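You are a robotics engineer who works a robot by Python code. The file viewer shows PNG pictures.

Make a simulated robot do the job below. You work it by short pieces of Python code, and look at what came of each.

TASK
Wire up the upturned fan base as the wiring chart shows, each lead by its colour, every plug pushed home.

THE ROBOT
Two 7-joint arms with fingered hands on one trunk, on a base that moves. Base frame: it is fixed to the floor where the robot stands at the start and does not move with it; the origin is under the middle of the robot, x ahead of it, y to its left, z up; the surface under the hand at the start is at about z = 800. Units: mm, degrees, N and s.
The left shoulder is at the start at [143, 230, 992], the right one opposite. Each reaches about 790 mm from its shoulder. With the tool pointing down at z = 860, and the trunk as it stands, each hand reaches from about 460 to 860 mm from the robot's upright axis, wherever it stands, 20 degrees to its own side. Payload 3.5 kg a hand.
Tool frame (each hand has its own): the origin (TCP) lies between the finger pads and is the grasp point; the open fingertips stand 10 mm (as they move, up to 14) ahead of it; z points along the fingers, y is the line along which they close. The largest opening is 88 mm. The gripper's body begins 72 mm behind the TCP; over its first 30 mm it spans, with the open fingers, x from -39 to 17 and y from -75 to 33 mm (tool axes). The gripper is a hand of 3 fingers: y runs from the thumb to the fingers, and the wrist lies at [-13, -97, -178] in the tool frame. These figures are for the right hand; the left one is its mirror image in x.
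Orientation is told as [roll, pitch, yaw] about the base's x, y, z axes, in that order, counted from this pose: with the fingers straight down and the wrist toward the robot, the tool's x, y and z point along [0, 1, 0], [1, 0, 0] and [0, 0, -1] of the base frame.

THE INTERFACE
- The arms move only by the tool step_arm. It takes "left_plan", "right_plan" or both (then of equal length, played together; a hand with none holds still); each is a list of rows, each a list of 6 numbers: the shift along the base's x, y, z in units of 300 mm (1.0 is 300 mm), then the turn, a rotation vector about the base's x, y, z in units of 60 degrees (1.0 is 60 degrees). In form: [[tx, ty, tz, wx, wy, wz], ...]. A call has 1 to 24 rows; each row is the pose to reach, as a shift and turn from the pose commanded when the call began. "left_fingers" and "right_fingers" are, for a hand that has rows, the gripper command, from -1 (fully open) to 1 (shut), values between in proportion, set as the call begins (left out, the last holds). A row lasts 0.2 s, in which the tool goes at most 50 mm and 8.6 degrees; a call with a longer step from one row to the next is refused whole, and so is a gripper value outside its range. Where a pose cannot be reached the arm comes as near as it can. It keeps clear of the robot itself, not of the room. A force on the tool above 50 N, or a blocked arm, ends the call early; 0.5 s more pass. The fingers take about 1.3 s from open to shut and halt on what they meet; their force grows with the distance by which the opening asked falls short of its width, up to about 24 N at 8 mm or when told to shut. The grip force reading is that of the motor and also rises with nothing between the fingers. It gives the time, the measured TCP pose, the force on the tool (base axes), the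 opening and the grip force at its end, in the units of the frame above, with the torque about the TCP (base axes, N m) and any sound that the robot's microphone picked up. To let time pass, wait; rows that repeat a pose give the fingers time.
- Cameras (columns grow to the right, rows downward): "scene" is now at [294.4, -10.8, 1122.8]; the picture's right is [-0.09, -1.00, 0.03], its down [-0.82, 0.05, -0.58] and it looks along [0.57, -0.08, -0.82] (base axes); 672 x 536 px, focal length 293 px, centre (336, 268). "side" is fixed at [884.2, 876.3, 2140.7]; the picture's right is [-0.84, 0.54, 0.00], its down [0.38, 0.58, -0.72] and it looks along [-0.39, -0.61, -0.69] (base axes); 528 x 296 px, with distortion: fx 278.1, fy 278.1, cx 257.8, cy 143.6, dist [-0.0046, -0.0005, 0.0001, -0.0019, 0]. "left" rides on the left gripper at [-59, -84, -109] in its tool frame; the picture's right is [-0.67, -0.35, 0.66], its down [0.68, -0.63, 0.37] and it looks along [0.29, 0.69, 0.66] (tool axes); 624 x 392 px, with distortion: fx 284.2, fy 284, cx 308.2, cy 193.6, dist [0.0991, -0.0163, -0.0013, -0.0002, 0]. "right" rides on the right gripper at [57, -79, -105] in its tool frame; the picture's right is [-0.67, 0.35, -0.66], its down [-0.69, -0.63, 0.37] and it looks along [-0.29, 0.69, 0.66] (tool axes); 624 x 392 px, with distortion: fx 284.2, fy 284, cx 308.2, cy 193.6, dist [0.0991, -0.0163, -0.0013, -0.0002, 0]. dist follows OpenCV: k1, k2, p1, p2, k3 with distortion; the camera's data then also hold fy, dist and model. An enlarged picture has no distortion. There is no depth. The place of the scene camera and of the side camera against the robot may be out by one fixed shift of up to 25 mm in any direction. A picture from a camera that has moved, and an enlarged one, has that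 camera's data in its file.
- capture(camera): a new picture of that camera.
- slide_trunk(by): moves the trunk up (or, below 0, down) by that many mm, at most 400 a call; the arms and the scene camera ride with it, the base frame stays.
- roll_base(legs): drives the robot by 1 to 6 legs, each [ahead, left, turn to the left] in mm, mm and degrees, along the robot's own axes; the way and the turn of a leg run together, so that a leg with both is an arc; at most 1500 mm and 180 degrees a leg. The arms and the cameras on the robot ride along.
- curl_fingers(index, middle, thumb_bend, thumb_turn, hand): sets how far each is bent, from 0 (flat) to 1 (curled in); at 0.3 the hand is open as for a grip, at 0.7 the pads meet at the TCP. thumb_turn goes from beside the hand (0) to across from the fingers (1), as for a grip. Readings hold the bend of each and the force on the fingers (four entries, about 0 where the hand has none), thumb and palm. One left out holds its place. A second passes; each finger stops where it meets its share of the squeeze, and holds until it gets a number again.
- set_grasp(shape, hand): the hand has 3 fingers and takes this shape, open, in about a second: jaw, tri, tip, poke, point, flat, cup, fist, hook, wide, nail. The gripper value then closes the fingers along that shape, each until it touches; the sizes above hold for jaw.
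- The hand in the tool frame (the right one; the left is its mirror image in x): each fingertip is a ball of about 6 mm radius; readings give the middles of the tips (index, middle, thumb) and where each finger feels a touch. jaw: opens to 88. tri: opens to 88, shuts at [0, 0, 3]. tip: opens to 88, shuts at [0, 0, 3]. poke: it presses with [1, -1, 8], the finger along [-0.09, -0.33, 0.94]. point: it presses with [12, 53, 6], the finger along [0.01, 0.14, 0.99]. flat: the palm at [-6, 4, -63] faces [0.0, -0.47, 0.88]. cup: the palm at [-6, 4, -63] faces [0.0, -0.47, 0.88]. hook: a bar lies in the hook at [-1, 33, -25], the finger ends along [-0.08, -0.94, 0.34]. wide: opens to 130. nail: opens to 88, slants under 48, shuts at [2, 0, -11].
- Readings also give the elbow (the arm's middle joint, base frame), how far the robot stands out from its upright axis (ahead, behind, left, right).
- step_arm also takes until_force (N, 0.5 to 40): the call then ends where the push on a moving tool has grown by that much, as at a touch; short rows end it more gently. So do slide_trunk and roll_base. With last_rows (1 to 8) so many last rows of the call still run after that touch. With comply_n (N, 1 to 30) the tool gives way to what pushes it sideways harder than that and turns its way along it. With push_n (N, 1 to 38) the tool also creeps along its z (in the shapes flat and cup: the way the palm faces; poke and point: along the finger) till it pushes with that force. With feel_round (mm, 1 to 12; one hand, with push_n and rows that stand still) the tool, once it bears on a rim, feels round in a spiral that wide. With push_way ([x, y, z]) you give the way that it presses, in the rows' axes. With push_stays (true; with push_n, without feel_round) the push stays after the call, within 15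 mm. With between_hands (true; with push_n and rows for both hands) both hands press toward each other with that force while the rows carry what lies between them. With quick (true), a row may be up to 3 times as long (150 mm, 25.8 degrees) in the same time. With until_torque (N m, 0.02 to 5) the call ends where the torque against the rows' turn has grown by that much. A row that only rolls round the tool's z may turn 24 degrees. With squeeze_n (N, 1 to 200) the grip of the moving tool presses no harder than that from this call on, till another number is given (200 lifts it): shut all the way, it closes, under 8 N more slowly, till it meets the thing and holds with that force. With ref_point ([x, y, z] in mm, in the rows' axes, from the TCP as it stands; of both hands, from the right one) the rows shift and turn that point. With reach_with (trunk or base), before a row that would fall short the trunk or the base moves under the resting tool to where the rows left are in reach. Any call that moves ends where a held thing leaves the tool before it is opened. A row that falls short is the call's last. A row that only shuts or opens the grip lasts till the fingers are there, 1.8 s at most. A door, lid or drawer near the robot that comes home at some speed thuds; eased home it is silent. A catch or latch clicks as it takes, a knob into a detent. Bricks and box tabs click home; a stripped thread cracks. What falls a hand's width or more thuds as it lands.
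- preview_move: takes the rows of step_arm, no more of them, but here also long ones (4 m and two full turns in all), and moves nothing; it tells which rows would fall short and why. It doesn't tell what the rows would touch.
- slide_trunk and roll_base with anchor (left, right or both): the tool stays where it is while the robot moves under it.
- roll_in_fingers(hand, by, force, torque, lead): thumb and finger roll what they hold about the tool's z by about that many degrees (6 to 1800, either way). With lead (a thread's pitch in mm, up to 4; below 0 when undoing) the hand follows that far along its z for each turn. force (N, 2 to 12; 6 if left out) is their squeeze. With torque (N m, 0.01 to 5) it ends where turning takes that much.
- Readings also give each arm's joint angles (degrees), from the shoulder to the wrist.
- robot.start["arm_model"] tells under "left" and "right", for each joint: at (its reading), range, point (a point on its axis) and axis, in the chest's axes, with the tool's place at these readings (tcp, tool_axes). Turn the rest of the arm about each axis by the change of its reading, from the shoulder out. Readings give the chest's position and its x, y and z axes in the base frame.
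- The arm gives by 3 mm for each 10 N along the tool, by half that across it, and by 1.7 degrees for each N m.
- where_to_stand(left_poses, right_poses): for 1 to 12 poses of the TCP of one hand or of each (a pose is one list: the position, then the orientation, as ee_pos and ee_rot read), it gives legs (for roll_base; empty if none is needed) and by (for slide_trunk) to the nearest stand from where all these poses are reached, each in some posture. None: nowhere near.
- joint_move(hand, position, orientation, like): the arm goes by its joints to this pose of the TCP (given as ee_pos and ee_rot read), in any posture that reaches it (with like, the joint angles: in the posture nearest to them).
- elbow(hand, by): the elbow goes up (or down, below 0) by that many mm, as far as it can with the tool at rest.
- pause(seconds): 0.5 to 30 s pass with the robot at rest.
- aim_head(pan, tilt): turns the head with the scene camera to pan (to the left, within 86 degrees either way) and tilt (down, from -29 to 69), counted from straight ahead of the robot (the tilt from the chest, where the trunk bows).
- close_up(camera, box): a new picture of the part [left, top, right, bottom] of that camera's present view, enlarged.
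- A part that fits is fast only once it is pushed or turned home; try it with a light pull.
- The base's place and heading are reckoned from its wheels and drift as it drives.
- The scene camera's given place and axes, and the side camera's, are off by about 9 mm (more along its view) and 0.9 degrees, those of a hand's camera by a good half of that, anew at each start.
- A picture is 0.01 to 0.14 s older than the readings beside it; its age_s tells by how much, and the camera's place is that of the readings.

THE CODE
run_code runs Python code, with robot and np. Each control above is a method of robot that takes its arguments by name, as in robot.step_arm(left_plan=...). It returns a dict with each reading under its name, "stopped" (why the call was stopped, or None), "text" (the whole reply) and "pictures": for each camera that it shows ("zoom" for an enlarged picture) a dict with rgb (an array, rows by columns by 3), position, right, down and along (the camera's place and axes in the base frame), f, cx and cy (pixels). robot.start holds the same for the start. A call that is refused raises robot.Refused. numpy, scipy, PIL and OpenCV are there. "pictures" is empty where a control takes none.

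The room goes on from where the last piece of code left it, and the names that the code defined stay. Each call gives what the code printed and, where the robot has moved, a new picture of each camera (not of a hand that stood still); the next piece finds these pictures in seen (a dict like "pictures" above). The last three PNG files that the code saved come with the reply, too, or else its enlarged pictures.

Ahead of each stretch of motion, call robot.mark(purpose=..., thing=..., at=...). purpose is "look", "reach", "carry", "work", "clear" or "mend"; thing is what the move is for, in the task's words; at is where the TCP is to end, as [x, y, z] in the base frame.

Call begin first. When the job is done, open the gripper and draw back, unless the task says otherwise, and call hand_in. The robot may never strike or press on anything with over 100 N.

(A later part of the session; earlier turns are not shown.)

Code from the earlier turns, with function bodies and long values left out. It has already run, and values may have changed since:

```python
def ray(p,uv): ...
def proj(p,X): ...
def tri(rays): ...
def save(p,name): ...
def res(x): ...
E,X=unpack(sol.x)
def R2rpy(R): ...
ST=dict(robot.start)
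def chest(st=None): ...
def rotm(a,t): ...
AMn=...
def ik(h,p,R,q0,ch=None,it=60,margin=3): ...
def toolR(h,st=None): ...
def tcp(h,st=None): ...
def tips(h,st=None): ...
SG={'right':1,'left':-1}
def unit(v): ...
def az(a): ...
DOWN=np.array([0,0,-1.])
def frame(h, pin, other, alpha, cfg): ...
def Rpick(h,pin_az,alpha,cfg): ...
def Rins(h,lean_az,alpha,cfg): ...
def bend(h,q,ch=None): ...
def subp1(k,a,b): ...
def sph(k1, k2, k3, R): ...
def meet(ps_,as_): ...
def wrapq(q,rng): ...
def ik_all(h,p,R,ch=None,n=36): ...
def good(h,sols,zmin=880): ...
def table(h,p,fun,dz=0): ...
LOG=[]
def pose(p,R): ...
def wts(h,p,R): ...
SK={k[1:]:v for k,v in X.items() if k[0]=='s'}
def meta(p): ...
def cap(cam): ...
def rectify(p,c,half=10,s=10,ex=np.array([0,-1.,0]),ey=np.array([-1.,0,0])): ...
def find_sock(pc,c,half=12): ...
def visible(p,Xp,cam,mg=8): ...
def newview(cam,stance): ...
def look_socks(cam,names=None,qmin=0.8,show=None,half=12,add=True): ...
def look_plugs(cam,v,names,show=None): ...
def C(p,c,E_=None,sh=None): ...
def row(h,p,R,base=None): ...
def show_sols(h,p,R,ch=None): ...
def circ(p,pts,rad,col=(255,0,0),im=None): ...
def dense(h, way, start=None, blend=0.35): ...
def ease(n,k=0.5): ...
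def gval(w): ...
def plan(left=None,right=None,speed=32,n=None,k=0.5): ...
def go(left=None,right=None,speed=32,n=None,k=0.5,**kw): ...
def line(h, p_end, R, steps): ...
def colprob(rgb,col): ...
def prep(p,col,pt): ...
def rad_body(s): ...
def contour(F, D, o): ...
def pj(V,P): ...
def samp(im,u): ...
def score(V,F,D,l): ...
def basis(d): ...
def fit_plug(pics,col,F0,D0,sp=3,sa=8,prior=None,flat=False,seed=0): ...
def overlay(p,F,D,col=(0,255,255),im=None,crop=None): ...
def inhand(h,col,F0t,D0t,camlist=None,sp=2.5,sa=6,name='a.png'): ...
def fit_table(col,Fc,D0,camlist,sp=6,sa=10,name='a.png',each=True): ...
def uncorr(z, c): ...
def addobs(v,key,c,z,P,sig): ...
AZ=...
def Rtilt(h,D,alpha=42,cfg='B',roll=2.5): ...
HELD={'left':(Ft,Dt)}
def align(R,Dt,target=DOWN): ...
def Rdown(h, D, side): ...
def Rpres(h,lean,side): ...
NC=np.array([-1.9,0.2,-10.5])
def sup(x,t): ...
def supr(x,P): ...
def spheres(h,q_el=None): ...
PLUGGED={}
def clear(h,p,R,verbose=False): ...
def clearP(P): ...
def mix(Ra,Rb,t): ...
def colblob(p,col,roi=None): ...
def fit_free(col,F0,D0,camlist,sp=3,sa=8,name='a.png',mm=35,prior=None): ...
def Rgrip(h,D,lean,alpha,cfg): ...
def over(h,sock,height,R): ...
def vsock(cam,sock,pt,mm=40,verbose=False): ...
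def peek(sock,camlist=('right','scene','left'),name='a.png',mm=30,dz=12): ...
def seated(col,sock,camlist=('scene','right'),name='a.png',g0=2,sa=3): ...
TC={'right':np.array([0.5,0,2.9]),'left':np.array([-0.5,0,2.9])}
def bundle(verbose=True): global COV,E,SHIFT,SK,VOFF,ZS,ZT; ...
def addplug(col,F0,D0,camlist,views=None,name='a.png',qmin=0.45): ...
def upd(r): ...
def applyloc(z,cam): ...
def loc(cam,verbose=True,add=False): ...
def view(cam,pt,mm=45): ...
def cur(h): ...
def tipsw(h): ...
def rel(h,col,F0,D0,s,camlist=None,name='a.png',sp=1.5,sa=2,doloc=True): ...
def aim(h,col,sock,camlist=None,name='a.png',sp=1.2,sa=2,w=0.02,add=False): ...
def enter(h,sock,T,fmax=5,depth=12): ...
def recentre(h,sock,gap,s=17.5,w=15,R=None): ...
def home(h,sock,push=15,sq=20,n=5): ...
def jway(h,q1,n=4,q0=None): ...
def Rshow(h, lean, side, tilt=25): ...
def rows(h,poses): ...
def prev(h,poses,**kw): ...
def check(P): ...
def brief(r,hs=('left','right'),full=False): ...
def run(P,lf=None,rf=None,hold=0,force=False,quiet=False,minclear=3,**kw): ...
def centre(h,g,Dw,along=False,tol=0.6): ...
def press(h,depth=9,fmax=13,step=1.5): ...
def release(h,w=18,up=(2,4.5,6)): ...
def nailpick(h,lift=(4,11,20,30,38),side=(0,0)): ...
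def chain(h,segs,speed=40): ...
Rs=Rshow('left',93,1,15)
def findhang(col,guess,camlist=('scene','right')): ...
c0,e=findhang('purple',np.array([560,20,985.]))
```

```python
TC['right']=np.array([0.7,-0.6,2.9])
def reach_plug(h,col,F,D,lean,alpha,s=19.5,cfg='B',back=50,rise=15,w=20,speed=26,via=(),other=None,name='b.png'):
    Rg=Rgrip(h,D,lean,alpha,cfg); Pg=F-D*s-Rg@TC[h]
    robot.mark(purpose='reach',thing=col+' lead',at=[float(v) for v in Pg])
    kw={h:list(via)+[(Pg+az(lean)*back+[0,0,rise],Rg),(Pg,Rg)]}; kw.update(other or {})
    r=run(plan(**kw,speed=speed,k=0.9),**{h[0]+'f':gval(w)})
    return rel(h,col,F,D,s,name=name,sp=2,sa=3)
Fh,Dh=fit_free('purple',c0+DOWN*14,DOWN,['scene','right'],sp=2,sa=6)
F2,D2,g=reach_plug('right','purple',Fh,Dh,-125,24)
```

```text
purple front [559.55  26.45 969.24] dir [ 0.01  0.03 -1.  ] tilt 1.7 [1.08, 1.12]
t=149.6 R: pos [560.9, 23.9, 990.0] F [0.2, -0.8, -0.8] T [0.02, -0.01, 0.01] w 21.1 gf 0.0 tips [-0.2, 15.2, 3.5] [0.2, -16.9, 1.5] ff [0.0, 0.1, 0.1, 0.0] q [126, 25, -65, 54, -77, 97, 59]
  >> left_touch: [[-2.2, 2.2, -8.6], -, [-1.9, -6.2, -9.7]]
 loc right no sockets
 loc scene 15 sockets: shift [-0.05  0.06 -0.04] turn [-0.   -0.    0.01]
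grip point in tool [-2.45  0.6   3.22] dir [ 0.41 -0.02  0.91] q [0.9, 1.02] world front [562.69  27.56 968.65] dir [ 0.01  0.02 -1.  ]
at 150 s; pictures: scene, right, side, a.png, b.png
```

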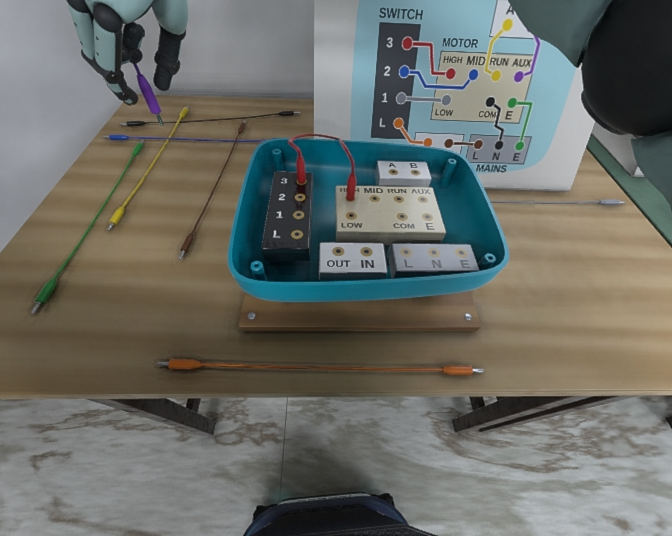

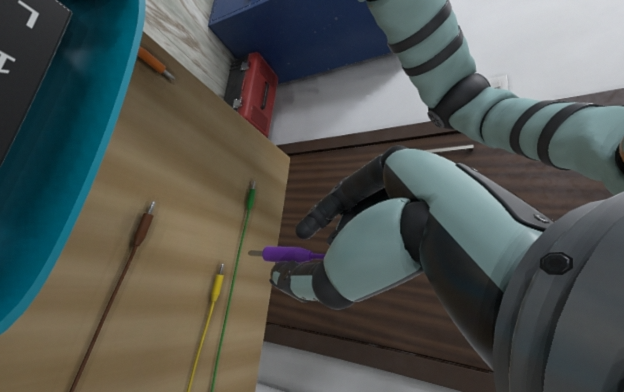

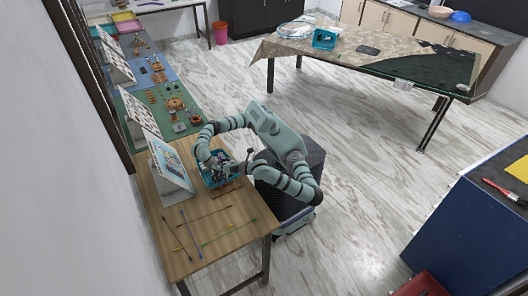

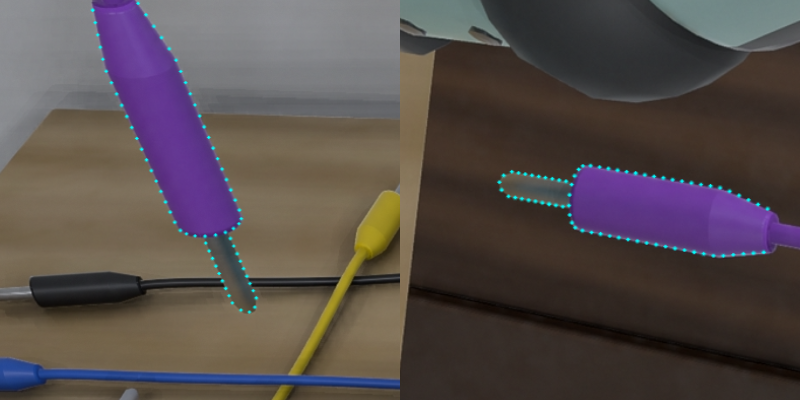

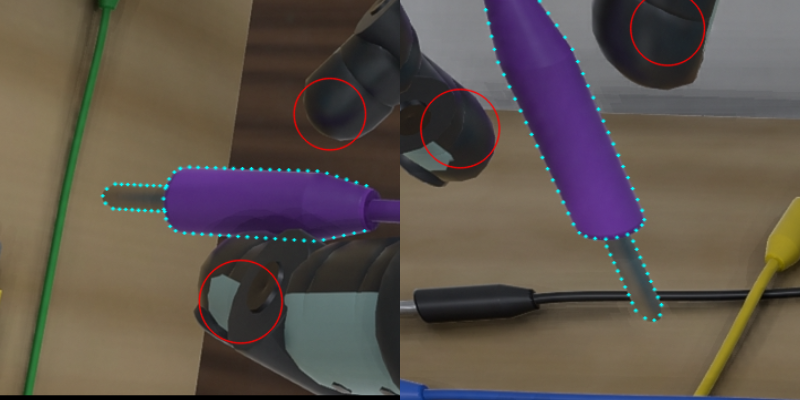

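```python
z=view('scene',F2+[0,0,50],60); save(z,'a.png')
z=view('left',F2+[0,0,40],70); 
if z is not None: save(z,'b.png')
z=view('side',F2+[0,0,50],80); save(z,'c.png')
```

```text
at 150 s; pictures: a.png, c.png
```

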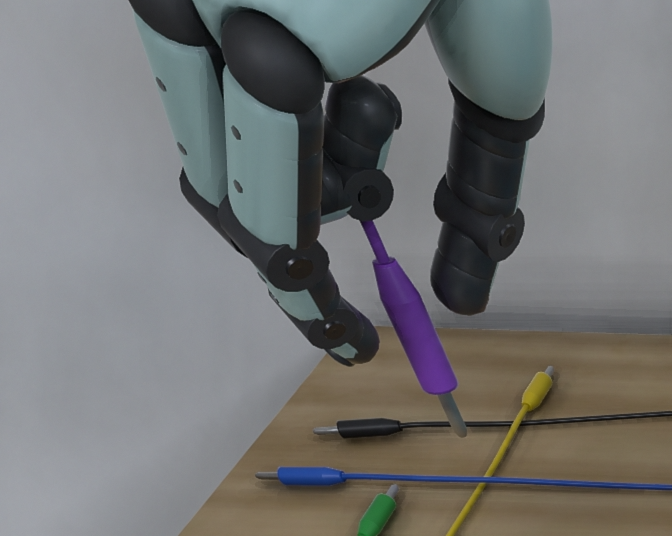

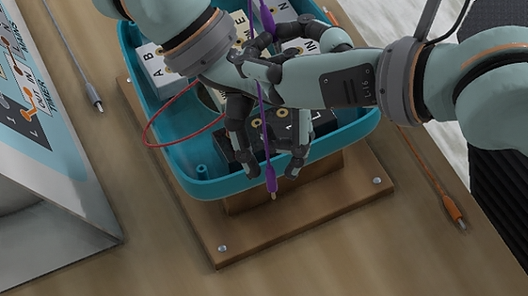

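```python
Rg=Rgrip('right',Dh,-125,33,'B'); Pg=Fh+[0.5,0.3,0]-Dh*19.5-Rg@TC['right']
r=go(right=[(Pg,Rg)],n=3)
F2,D2,g=rel('right','purple',Fh,Dh,19.5,['right','scene','side'],name='b.png',sp=2,sa=3)
```

```text
t=150.7 R: pos [557.4, 26.5, 991.7] F [0.2, 0.7, 0.0] T [0.0, 0.03, 0.0] w 21.1 gf 0.2 tips [-0.2, 15.2, 3.5] [0.2, -16.9, 1.5] ff [0.1, 0.0, 0.0, 0.1] q [121, 31, -60, 67, -77, 85, 64]
  >> left_touch: [[-2.0, 2.3, -9.0], -, [-2.3, -6.1, -9.0]]
 loc right no sockets
 loc scene 15 sockets: shift [-0.02  0.06 -0.04] turn [-0.   -0.    0.01]
grip point in tool [ 0.94 -4.48  4.06] dir [0.55 0.   0.83] q [0.94, 1.04, 0.46] world front [562.2   25.7  968.34] dir [ 0.01  0.02 -1.  ]
at 151 s; pictures: scene, right, side, b.png
```

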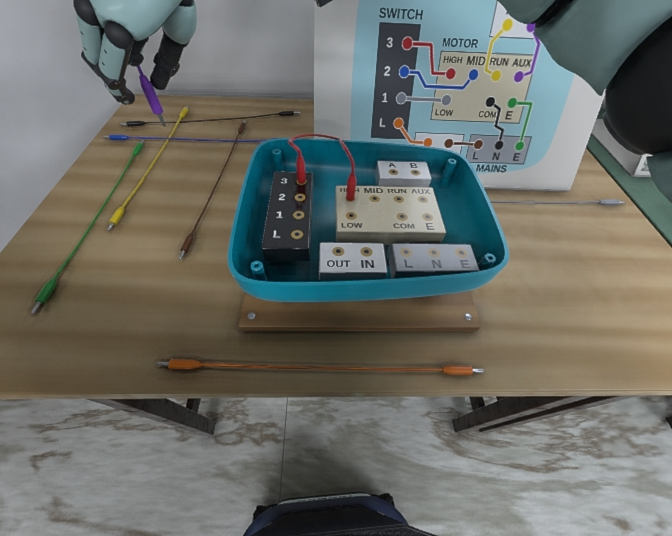

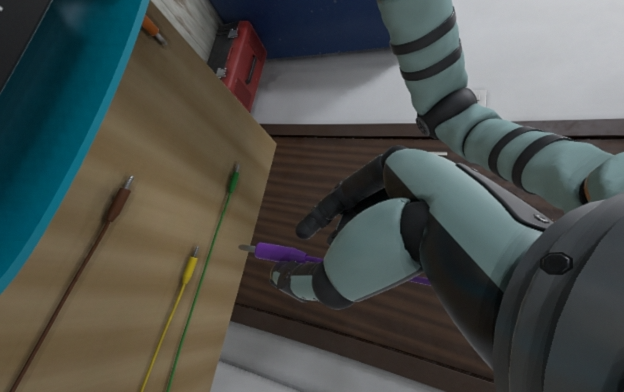

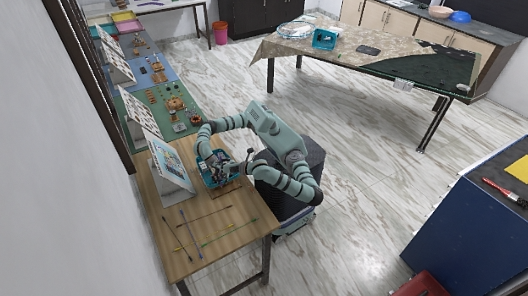

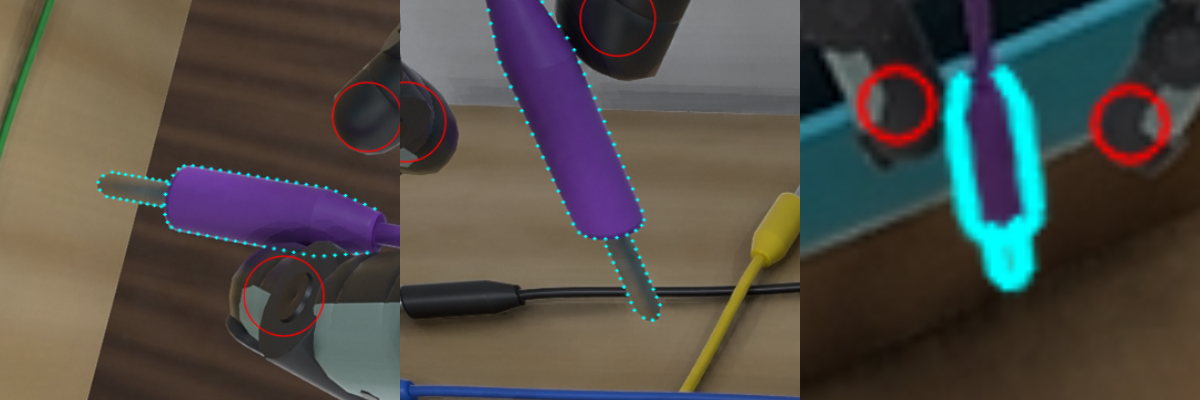

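```python
def grip(h,col,F,D,g,s=19.5,sq=7.5,along=True,name='b.png'):
    centre(h,g,D,along)
    r=run({h:[cur(h)]},**{h[0]+'f':1},squeeze_n=sq)
    F,D,g=rel(h,col,F,D,s,name=name,sp=1.5,sa=5); p,R=cur(h); HELD[h]=(R.T@(F-p),R.T@D)
    Ft,Dt=HELD[h]; print('axis at z=2.9:',Ft+Dt*(2.9-Ft[2])/Dt[2],'s = %.1f'%((Ft[2]-2.9)/Dt[2])); return F,D,g
F2,D2,g=grip('right','purple',F2,D2,g)
```

```text
t=153.6 R: pos [560.2, 23.4, 991.2] F [-0.5, -0.6, 0.4] T [0.01, 0.02, -0.02] w 7.5 gf 3.9 tips [0.7, 7.2, 3.1] [-0.1, -7.4, 2.4] ff [5.4, 0.1, 5.4, 0.1] q [121, 31, -60, 66, -77, 86, 63]
  >> left_touch: [[-2.1, 1.8, -8.5], -, [-2.3, -6.1, -8.9]] | right_mean force: [-0.06, 0.11, -0.11] | right_touch: [[0.6, 5.0, 1.5], -, [1.7, -4.1, 1.5]]
 loc right no sockets
 loc scene 16 sockets: shift [-0.03  0.06 -0.  ] turn [-0.01  0.01  0.01]
grip point in tool [0.69 0.63 2.44] dir [ 0.55 -0.07  0.83] q [0.85, 0.72] world front [561.51  24.09 969.36] dir [ 0.07 -0.02 -1.  ]
axis at z=2.9: [1.   0.59 2.9 ] s = 18.9
at 154 s; pictures: scene, right, side, b.png
```

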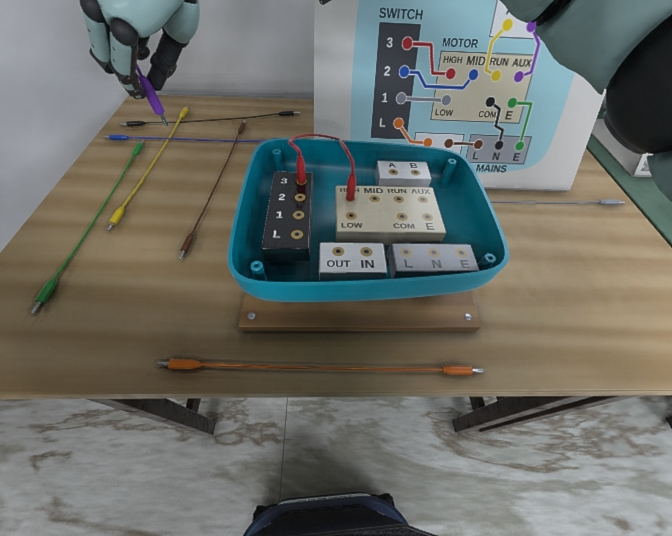

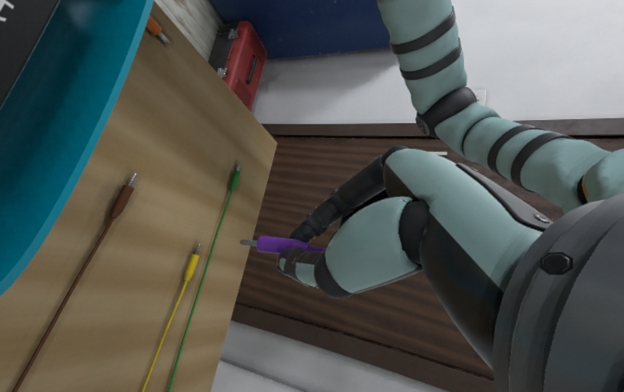

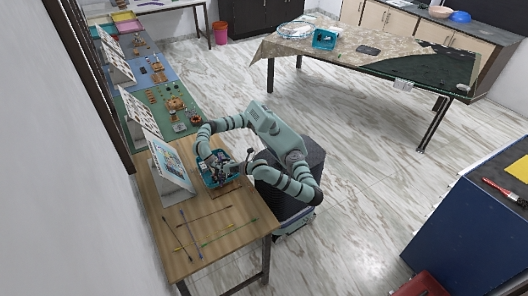

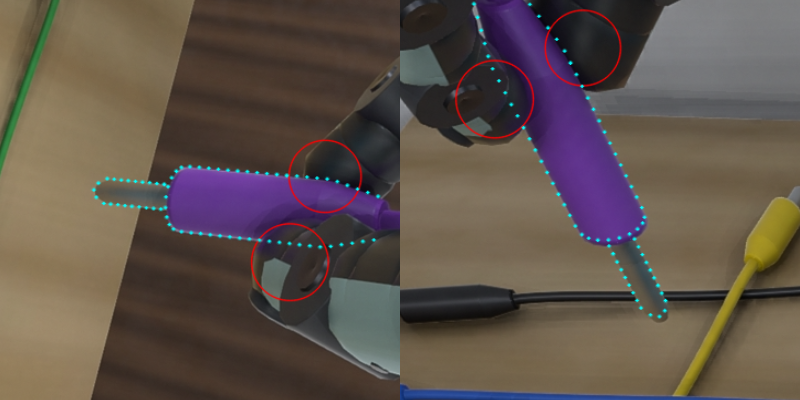

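```python
def carry(h,col,sock,lean,via=(),other=None,hgt=10,speed=22,name='a.png'):
    Ft,Dt=HELD[h]; alpha=abs(np.degrees(np.arctan2(Dt[0],Dt[2]))); cfg='B' if Dt[0]*SG[h]>0 else 'A'
    Ri=align(Rins(h,lean,alpha,cfg),Dt); Ph=over(h,sock,hgt,Ri); R=cur(h)[1]
    robot.mark(purpose='carry',thing=col+' lead to '+sock,at=[float(v) for v in over(h,sock,-14,Ri)])
    kw={h:[(v,mix(R,Ri,(i+1)/len(via))) for i,v in enumerate(via)]+[(Ph+[0,0,40],Ri),(Ph,Ri)]}; kw.update(other or {})
    r=run(plan(**kw,speed=speed,k=0.8))
    return aim(h,col,sock,sp=1.5,sa=4,name=name)
T,D=carry('right','purple','B',-125,via=[[558,-120,1020]],other={'left':[([562,-40,1130],Rs),([565,-95,1012],Rs)]})
```

```text
t=157.6 L: pos [564.9, -95.7, 1011.6] F [0.8, 0.6, -0.2] T [0.02, -0.01, -0.01] w 2.5 gf 10.1 tips [-3.4, 6.2, -10.4] [-3.3, -9.8, -11.0] ff [9.4, 0.1, 9.3, 0.0] q [99, 75, -59, 126, -142, 35, -52]
 R: pos [557.8, -231.9, 946.8] F [0.2, 0.5, 0.0] T [0.02, -0.02, 0.0] w 3.5 gf 3.3 tips [1.3, 8.7, 4.2] [0.3, -9.1, 2.7] ff [3.2, 0.1, 3.3, 0.0] q [101, 68, -55, 88, -69, 100, 42]
  >> left_touch: [[-1.2, 1.8, -6.7], -, [-1.2, -6.3, -8.1]] | right_touch: [[1.5, 5.3, 3.5], -, [0.7, -4.2, 3.2]]
 loc right 9 sockets: shift [-1.17  0.15  0.47] turn [0.05 0.02 0.03]
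 loc scene 14 sockets: shift [-0.11  0.07 -0.06] turn [-0.01 -0.01  0.  ]
tip - socket [0.79 2.49 8.44] dir [ 0.01  0.05 -1.  ] tilt 2.7 q [0.82, 0.54] in hand [12.29 -2.91 21.32] [ 0.51 -0.06  0.86]
at 158 s; pictures: scene, right, left, side, a.png
```

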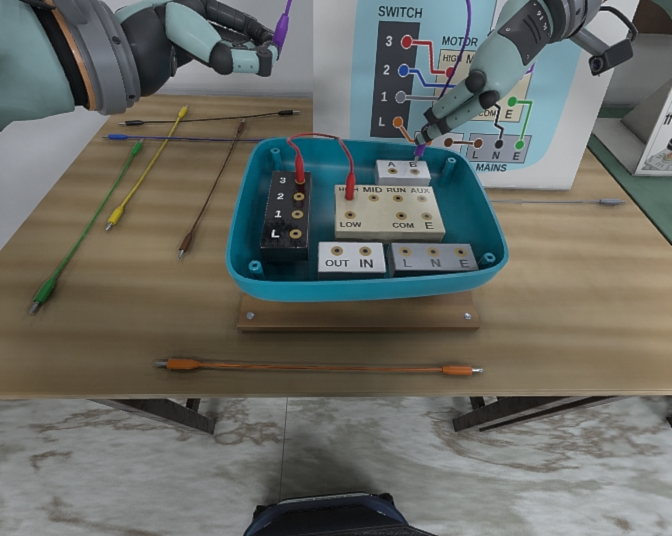

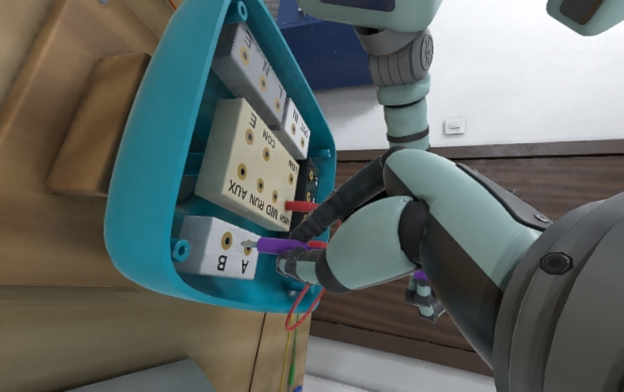

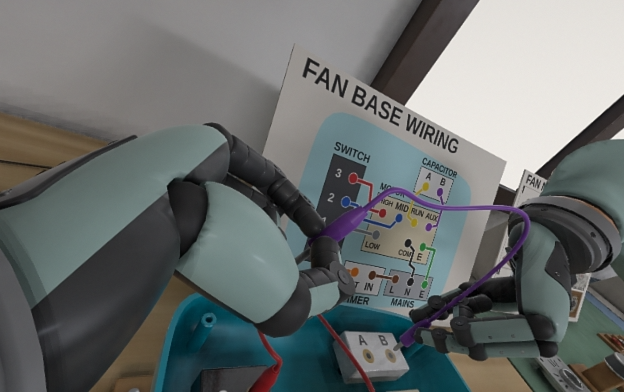

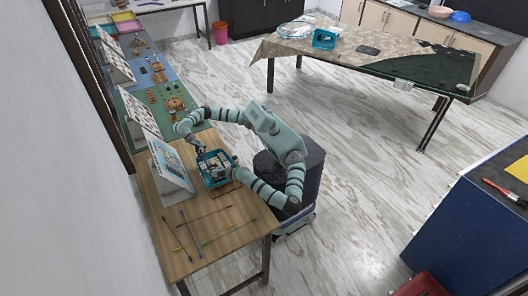

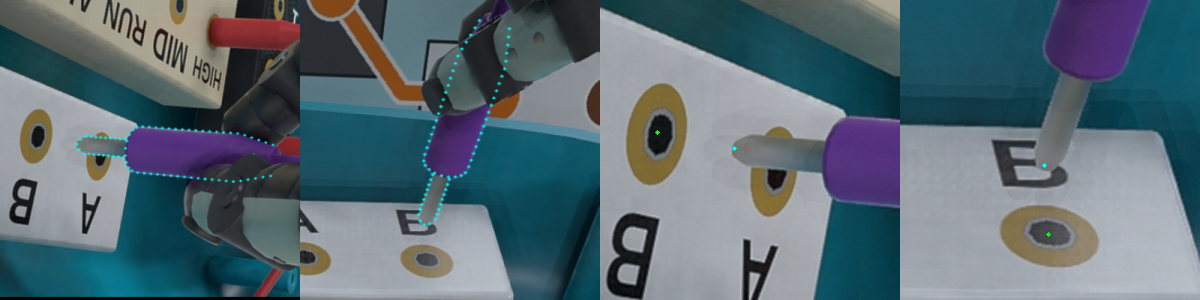

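```python
def enter(h,col,sock,fmax=4.5,extra=3):
    p0,R0_=cur(h); Ft,Dt=HELD[h]; R=align(R0_,Dt); hgt=(p0+R0_@(Ft+14*Dt)-SK[sock])[2]
    robot.mark(purpose='work',thing=col+' lead into '+sock,at=[float(v) for v in over(h,sock,-14,R)])
    hs=[v for v in(hgt*0.7,hgt*0.4) if v>2.5]+list(np.arange(1.5,-14-extra,-1.8))
    r=run({h:[(over(h,sock,v,R),R) for v in hs]},until_force=fmax); return r
def state(h,col,sock,g0=5,name='a.png'):
    loc(h,False); loc('scene',False); S=SK[sock]; p,R=cur(h)
    zs_=[z for z in(view(c,S+[0,0,14],30) for c in(h,'scene')) if z is not None]
    def pr(F,D):
        k=(F[:,2]-S[2])/-D[:,2]; e=F+D*k[:,None]-S; return 0.03*(e[:,0]**2+e[:,1]**2)+0.3*np.maximum(0,S[2]-0.7-F[:,2])**2
    F,D,q=fit_plug(zs_,col,S+[0,0,g0],DOWN,2.5,3,prior=pr)
    save(np.hstack([overlay(z,F,D,crop=26,im=circ(z,tipsw(h)[[0,2]],5)) for z in zs_]),name)
    Ft,Dt=R.T@(F-p),R.T@D; s=(Ft[2]-2.9)/Dt[2]; g=Ft-Dt*s
    print(sock,'gap %.1f'%(F-S)[2],'side',(F-S)[:2],'tilt %.1f'%np.degrees(np.arccos(-D[2])),'| axis in pinch',g[:2],'s %.1f'%s,q); return F,D,g,s
r=enter('right','purple','B'); F,D,g,s=state('right','purple','B')
```

```text
t=160.4 R: pos [557.5, -233.9, 928.8] F [0.4, 0.0, 0.7] T [-0.02, -0.01, 0.0] w 4.2 gf 7.4 tips [0.0, 7.8, 2.7] [-0.9, -7.7, 2.6] ff [7.1, 0.1, 7.3, 0.1] q [101, 68, -56, 89, -71, 100, 43]
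  >> left_touch: [[-0.8, 2.5, -7.2], -, [-1.9, -5.9, -8.3]] | right_touch: [[1.0, 3.5, 3.7], -, [-0.3, -4.6, 1.5]] | stopped in row 12 (right hand): the force on the tool changed by as much as was asked; the commanded pose now 
B gap 5.6 side [ 0.03 -0.4 ] tilt 1.0 | axis in pinch [0.42 0.43] s 19.9 [0.67, 0.47]
at 160 s; pictures: scene, right, side, a.png
```

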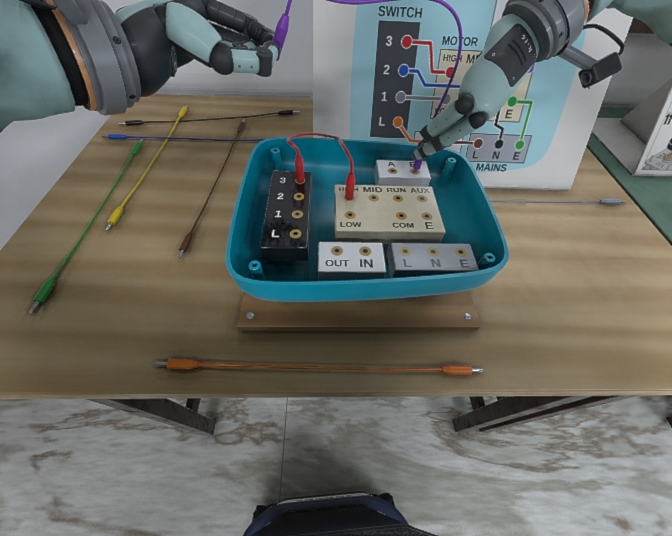

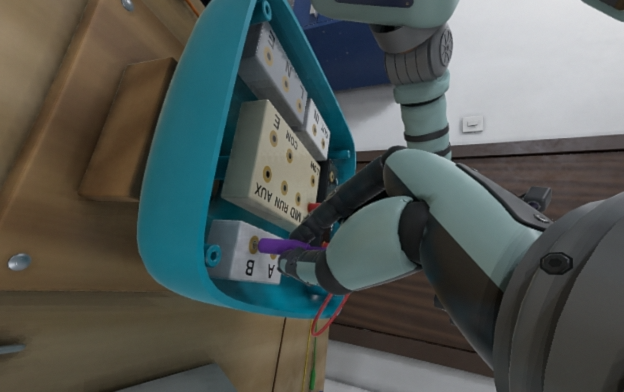

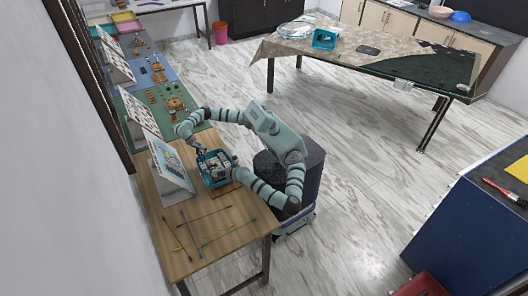

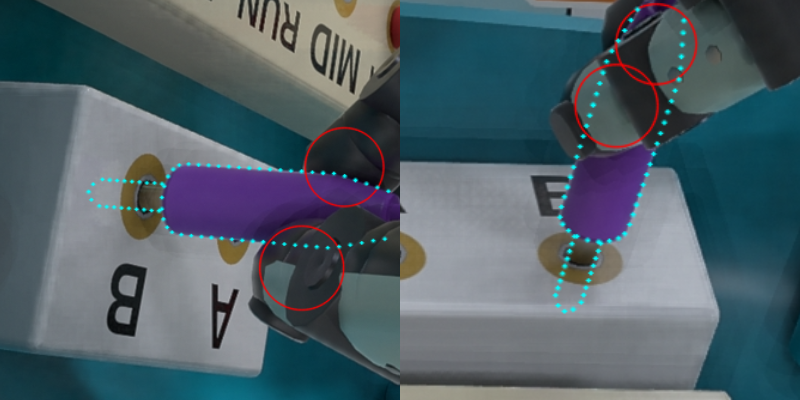

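```python
def press(h,gap,fmax=13,step=1.8,extra=9):
    p0,R0_=cur(h); r=run({h:[(p0+[0,0,-s],R0_) for s in np.arange(step,gap+extra+0.1,step)]},until_force=fmax); return r
r=press('right',5.6); F,D,g,s=state('right','purple','B',1)
```

```text
t=162.3 R: pos [556.2, -234.1, 919.1] F [0.5, 1.1, 10.2] T [0.02, -0.01, -0.04] w 2.6 gf 7.7 tips [0.0, 7.8, 2.7] [-2.4, -8.6, 1.7] ff [8.6, 0.1, 8.5, 0.0] q [100, 68, -56, 89, -71, 98, 43]
  >> left_touch: [[-0.9, 1.8, -7.2], -, [-2.1, -5.9, -7.2]] | right_touch: [[1.4, 5.3, 3.2], -, [-2.2, -3.6, 1.7]] | heard: snap
B gap 0.2 side [-0.2  -0.02] tilt 1.7 | axis in pinch [-0.62  0.39] s 16.3 [0.68, 0.41]
at 162 s; pictures: scene, right, side, a.png
```

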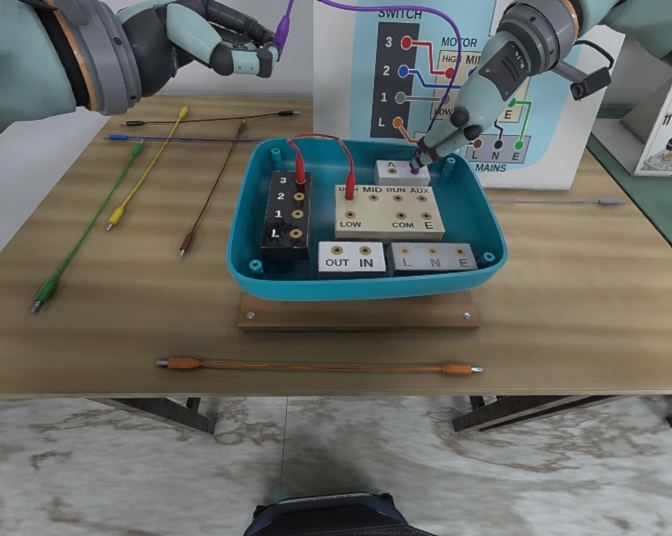

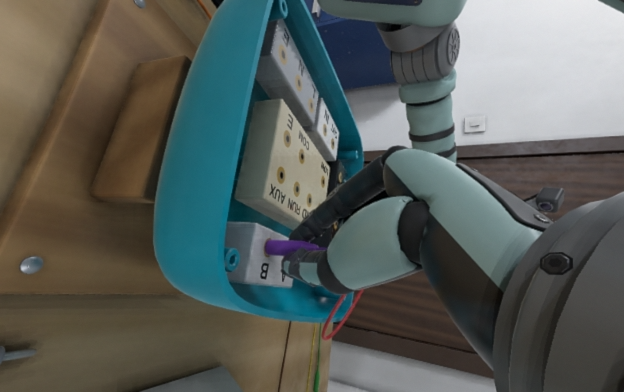

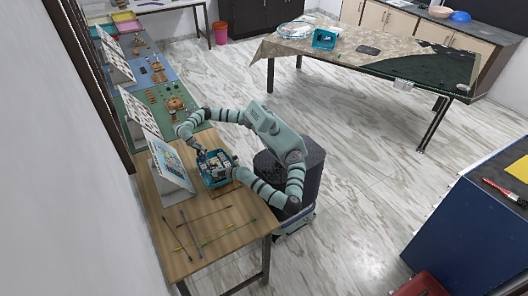

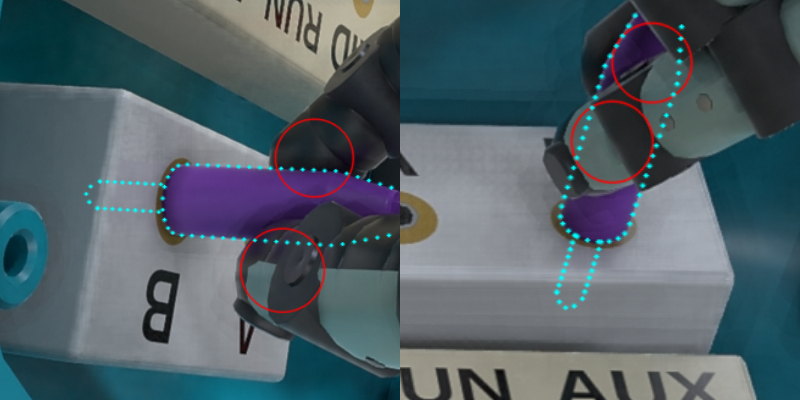

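```python
def leave(h,lean,to,R,n=None,other=None,w=18,**kw):
    release(h,w); p0,R0_=cur(h); k={h:[(p0+az(lean)*22+[0,0,22],R0_),(to,R)]}; k.update(other or {})
    return run(plan(**k,speed=24,n=n,k=0.8),quiet=True,**kw)
PLUGGED['B']='purple'
robot.mark(purpose='reach',thing='purple lead',at=[565,-95,1030])
r=leave('right',-125,[505,-150,1030],Rins('right',-150,25,'B'))
def heldplug(h,col,camlist=('scene','right'),name='a.png'):
    for c in camlist: loc(c,False)
    p,R=cur(h); Ft,Dt=HELD[h]; F,D=fit_free(col,p+R@Ft,R@Dt,camlist,sp=2.5,sa=8,name=name); HELD[h]=(R.T@(F-p),R.T@D); print('in',h,*HELD[h]); return F,D
FL,DL=heldplug('left','purple',('scene','right','left'))
```

```text
purple front [ 562.27  -86.16 1010.74] dir [-0.01  0.45 -0.89] tilt 26.6 [0.6, 0.11, 0.48]
in left [ 3.01 -0.94 -7.96] [ 0.98  0.01 -0.2 ]
at 165 s; pictures: scene, right, side, a.png
```

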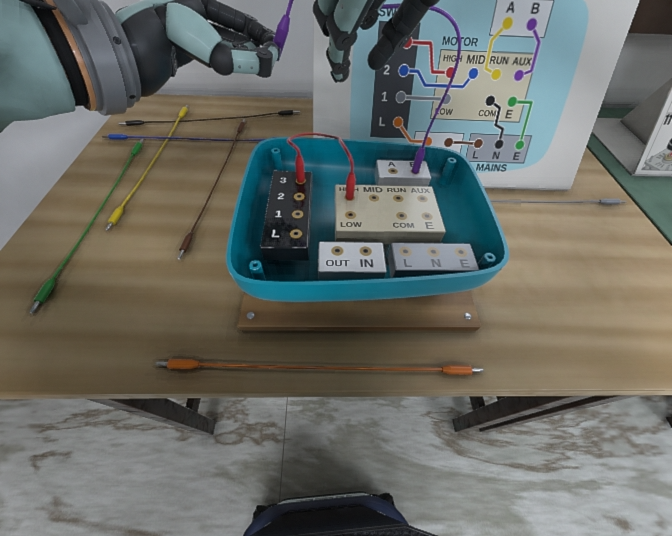

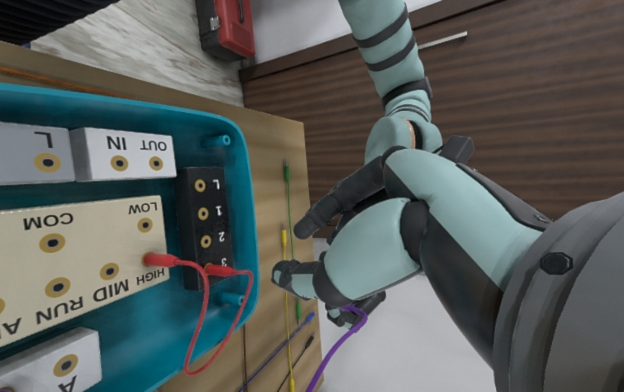

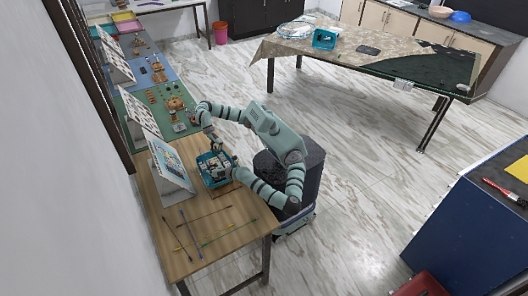

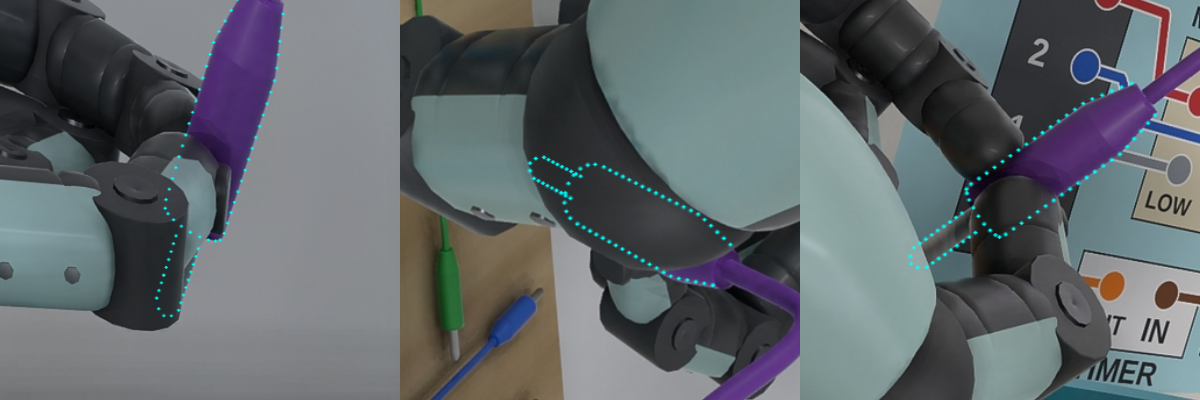

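```python
F2,D2,g=reach_plug('right','purple',FL,DL,-160,18,s=20,back=30,rise=12,w=17,speed=22); brief(LOG[-1],['left'])
```

```text
t=167.4 R: pos [564.8, -96.7, 1029.9] F [-0.2, 0.7, 0.5] T [0.02, -0.03, 0.0] w 15.9 gf 0.2 tips [0.0, 14.1, 3.3] [0.0, -15.8, 2.6] ff [0.0, 0.1, 0.1, 0.0] q [105, 56, -47, 94, -72, 62, 111]
  >> left_touch: [[-2.3, 2.8, -8.5], -, [-0.4, -5.0, -7.2]]
 loc right 2 sockets: shift [-0.13  0.29  0.31] turn [0.01 0.   0.  ]
 loc scene 14 sockets: shift [-0.    0.1  -0.06] turn [-0.   -0.    0.01]
grip point in tool [1.85 0.65 1.39] dir [0.32 0.01 0.95] q [0.89, 0.64] world front [ 562.67  -86.33 1010.82] dir [-0.02  0.45 -0.89]
t=167.4 L: pos [564.8, -94.3, 1011.8] F [0.5, 0.3, -0.6] T [0.0, -0.03, -0.03] w 1.3 gf 9.8 tips [-2.9, 6.5, -9.8] [-1.7, -9.9, -10.6] ff [8.7, 0.1, 8.7, 0.0] q [99, 75, -59, 126, -142, 35, -52]
  >> left_touch: [[-2.3, 2.8, -8.5], -, [-0.4, -5.0, -7.2]]
at 167 s; pictures: scene, right, side, b.png
```

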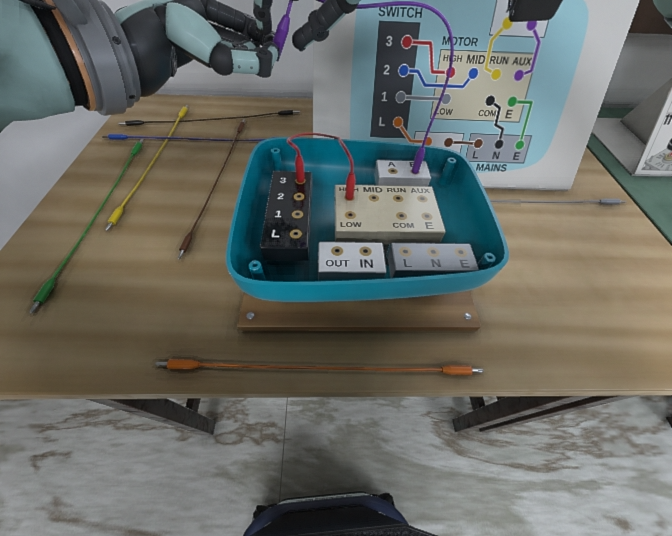

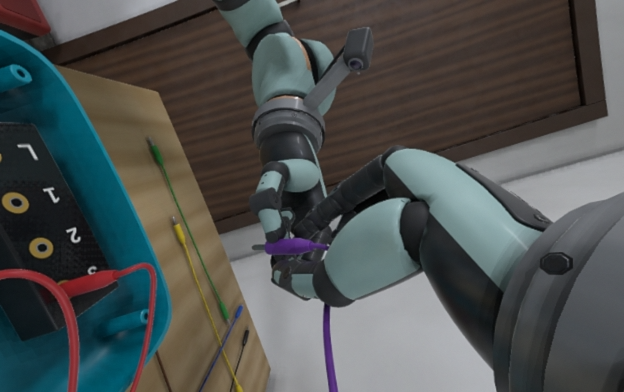

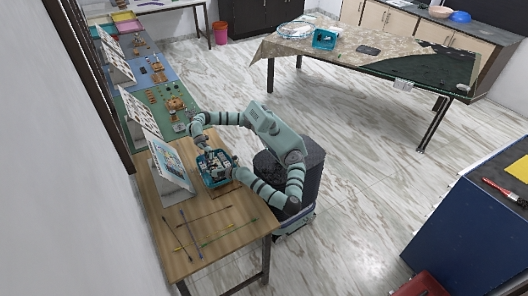

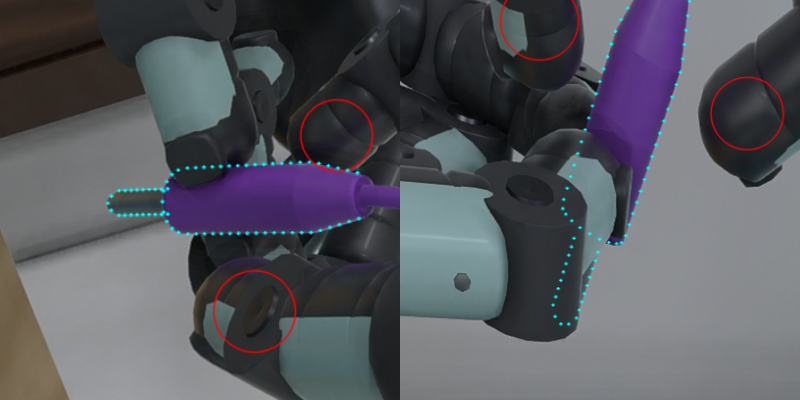

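```python
import inspect
robot.mark(purpose='reach',thing='purple lead',at=[float(v) for v in tcp('right')])
F2,D2,g=grip('right','purple',F2,D2,g,s=20)
print(HELD)
```

```text
t=169.2 R: pos [561.6, -96.4, 1029.9] F [-1.2, 1.0, 0.3] T [0.01, 0.06, 0.02] w 0.6 gf 8.1 tips [1.5, 6.2, 3.5] [0.4, -10.5, 2.6] ff [8.8, 0.0, 7.3, 0.0] q [105, 56, -47, 95, -72, 62, 111]
  >> left_touch: [[-1.7, 1.4, -7.4], -, [-0.4, -5.3, -7.0]] | right_mean force: [-0.3, -0.06, 0.61] | right_touch: [[0.3, 3.2, 4.0], -, [-0.3, -5.9, 3.0]]
 loc right 2 sockets: shift [-0.52  0.77  0.57] turn [0.03 0.02 0.01]
 loc scene 14 sockets: shift [-0.1   0.09  0.02] turn [-0.   -0.    0.01]
grip point in tool [-1.3  -1.45  2.28] dir [ 0.31 -0.    0.95] q [0.63, 0.41] world front [ 562.95  -86.56 1010.67] dir [-0.02  0.45 -0.89]
axis at z=2.9: [-1.09 -1.45  2.9 ] s = 19.3
{'right': (array([ 5.  , -1.51, 21.26]), array([ 0.31, -0.  ,  0.95])), 'left': (array([ 3.01, -0.94, -7.96]), array([ 0.98,  0.01, -0.2 ]))}
at 169 s; pictures: scene, right, side, b.png
```

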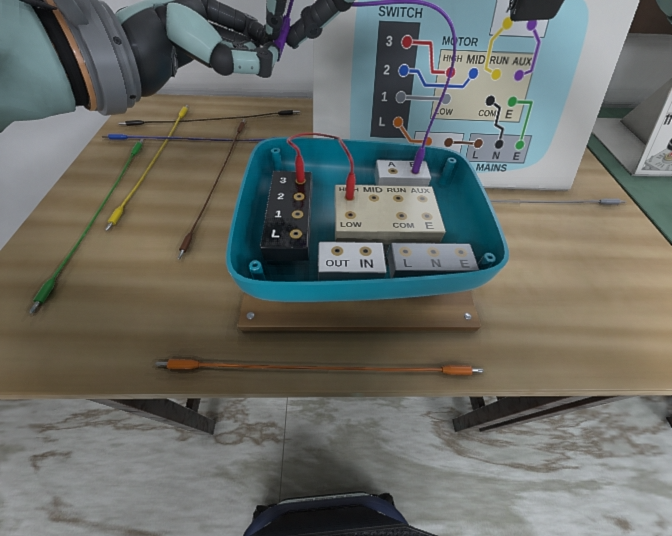

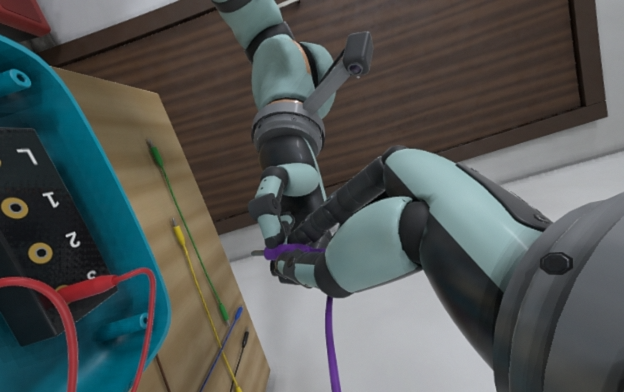

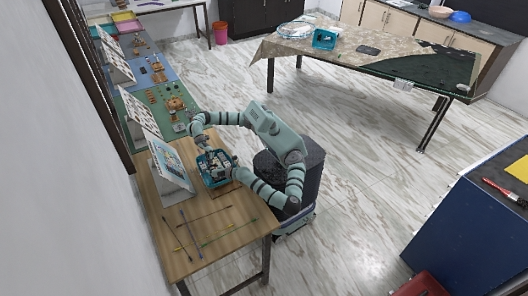

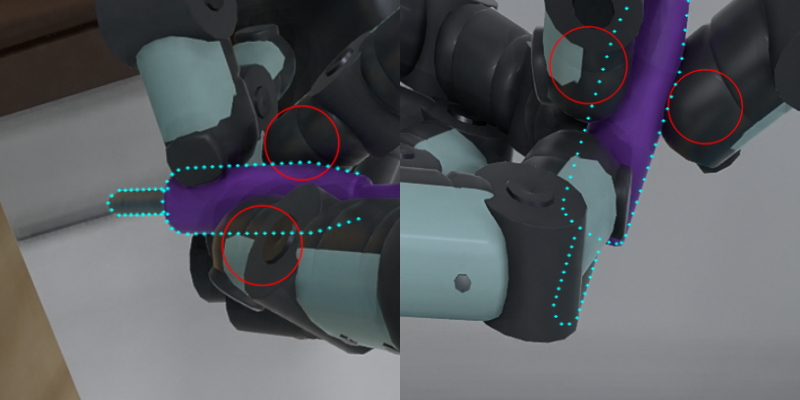

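```python
print(SG, NC, TC)
for c in ['scene']: loc(c)
Db=az(171); Fb=X['brown_n']+Db*11 if 'brown_n' in X else None
print([k for k in X if not k.startswith('s')]); print(Fb)
o=fit_table('brown',Fb,Db,['scene'])
F,D=o['scene'][:2]
for side in(1,-1):
    Rd=Rdown('left',D,side); Pt=F-6*D-Rd@NC; Pt[2]=796.5
    print(side,Pt,R2rpy(Rd),clear('left',Pt,Rd)); show_sols('left',Pt,Rd)
print(ST['left_joint angles'], AMn['left']['rng'])
```

```text
{'right': 1, 'left': -1} [ -1.9   0.2 -10.5] {'right': array([ 0.7, -0.6,  2.9]), 'left': array([-0.5,  0. ,  2.9])}
 loc scene 14 sockets: shift [-0.1   0.1   0.02] turn [-0.01 -0.    0.01]
['black_l', 'black_r', 'blue_l', 'blue_r', 'brown_f', 'brown_n', 'green_f', 'green_n', 'orange_l', 'orange_r', 'purple_l', 'purple_r', 'red_f', 'red_n', 'yellow_f', 'yellow_n', 'grey_r', 'grey_l', 'red_n2', '#1']
[534.29  57.76 804.49]
brown scene [531.05  57.99 804.49] az 170.5 [0.51]
1 [535.06  57.12 796.5 ] [ 0.    0.   80.51] (-10.7, 'rim', 'cam')
[ 121.   53.  -96.  108.  138. -135. -152.] 20 [ 417.  223. 1059.]
[ 139.   48. -118.  108.  134. -109. -168.] 4 [ 403.  186. 1124.]
[ 121.   53.  -96.  108. -143.  135.  -72.] 21 [ 417.  223. 1059.]
[ 139.   48. -118.  108. -116.  109.  -58.] 29 [ 403.  186. 1124.]
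[ 153.   38. -137.  108.  -95.   88.  -53.] 10 [ 382.  131. 1172.]
-1 [538.87  56.89 796.5 ] [  0.     0.   -99.49] (25.5, 'table', 'thumb')
[ 73.  65. -39.  99. 137. -95. -25.] 27 [350. 331. 923.]
[ 92.  74. -68.  99. 145. -77. -39.] 19 [351. 338. 994.]
[ 135.  -13.  128.   99.  -27. -142.  -98.] 10 [ 382.  -60. 1037.]
[-60. 140.  75.  99. 160. -63. -56.] 4 [ 354.  322. 1063.]
[ 120.   74. -105.   99.  160.  -63.  -56.] 4 [ 354.  322. 1063.]
[ 146.   -3.  146.   99.  -56. -116. -115.] 1 [ 382.  -29. 1100.]
[  73.   65.  -39.   99. -100.   95.   98.] 45 [350. 331. 923.]
[ 92.  74. -68.  99. -78.  77.  97.] 45 [351. 338. 994.]
[135. -13. 128.  99.  42. 142. -29.] 10 [ 382.  -60. 1037.]
[-60. 140.  75.  99. -54.  63.  90.] 6 [ 354.  322. 1063.]
[ 120.   74. -105.   99.  -54.   63.   90.] 42 [ 354.  322. 1063.]
[146.  -3. 146.  99.  47. 116. -12.] 1 [ 382.  -29. 1100.]
[ 141.   67. -135.   99.  -27.   55.   74.] 12 [ 359.  282. 1121.]
[98.9, 75.2, -58.6, 125.5, -142.4, 35.4, -51.5] [[ -66.  170.]
 [ -23.  147.]
 [-147.  147.]
 [   2.  144.]
 [-164.  164.]
 [-164.  164.]
 [-172.  172.]]
at 169 s; pictures: a.png
```

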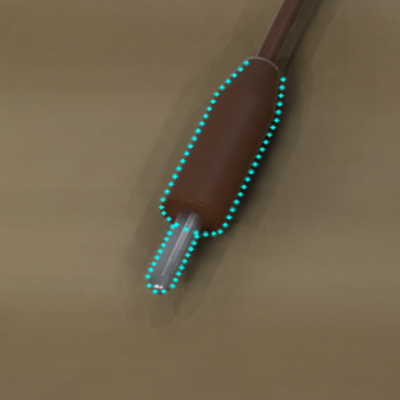

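```python
for k in ['brown_f','blue_l','yellow_f','green_f','black_l','orange_l']:
    D=az(AZ[k]); F=X[k]+11*D; Rd=Rdown('left',D,1); Pt=F-6*D-Rd@NC; Pt[2]=796.5
    so=[o for o in good('left',ik_all('left',Pt,Rd,None,24)) if o[0][5]>0]
    print(k,Pt,clear('left',Pt,Rd),len(so)); 
    for o in sorted(so,key=lambda o:-o[1])[:2]: print('   ',np.round(o[0]),round(o[1]),np.round(o[2]))
```

```text
brown_f [830.04  14.65 796.5 ] (25.5, 'table', 'thumb') 0
blue_l [796.55 232.86 796.5 ] (25.5, 'table', 'thumb') 17
    [108.  16.  97.  39. 102.  73. 120.] 37 [444. 119. 970.]
    [103.  16.  83.  39. 113.  78. 121.] 37 [443. 124. 952.]
yellow_f [885.65 131.98 796.5 ] (25.5, 'table', 'thumb') 0
green_f [765.61 183.4  796.5 ] (25.5, 'table', 'thumb') 0
black_l [841.74 218.46 796.5 ] (25.5, 'table', 'thumb') 0
orange_l [381.8  32.1 796.5] (25.5, 'table', 'thumb') 0
at 169 s; pictures: none, as the robot has not moved
```

```python
print(chest())
for k in ['brown_f','yellow_f','green_f','black_l','orange_l']:
    D=az(AZ[k]); F=X[k]+11*D; Rd=Rdown('left',D,1); Pt=F-6*D-Rd@NC; Pt[2]=796.5
    print(k,len(ik_all('left',Pt,Rd,None,24)), robot.where_to_stand(left_poses=[list(map(float,np.r_[Pt,R2rpy(Rd)]))])['text'][:200])
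```

```text
(array([  86.8, -111.6,  976.7]), array([[ 0.93, -0.  ,  0.37],
       [ 0.  ,  1.  ,  0.  ],
       [-0.37, -0.  ,  0.93]]))
brown_f 0 legs: [[150.0, 0.0, 0.0], [0.0, 0.0, -30.0]]
by: 0.0
yellow_f 0 legs: [[150.0, 150.0, 0.0], [0.0, 0.0, -30.0]]
by: 0.0
green_f 0 legs: [[150.0, 75.0, 0.0], [0.0, 0.0, -15.0]]
by: 0.0
black_l 0 legs: [[150.0, 0.0, 0.0]]
by: 0.0
orange_l 0 legs: []
by: 100.0
at 169 s; pictures: scene, side
```

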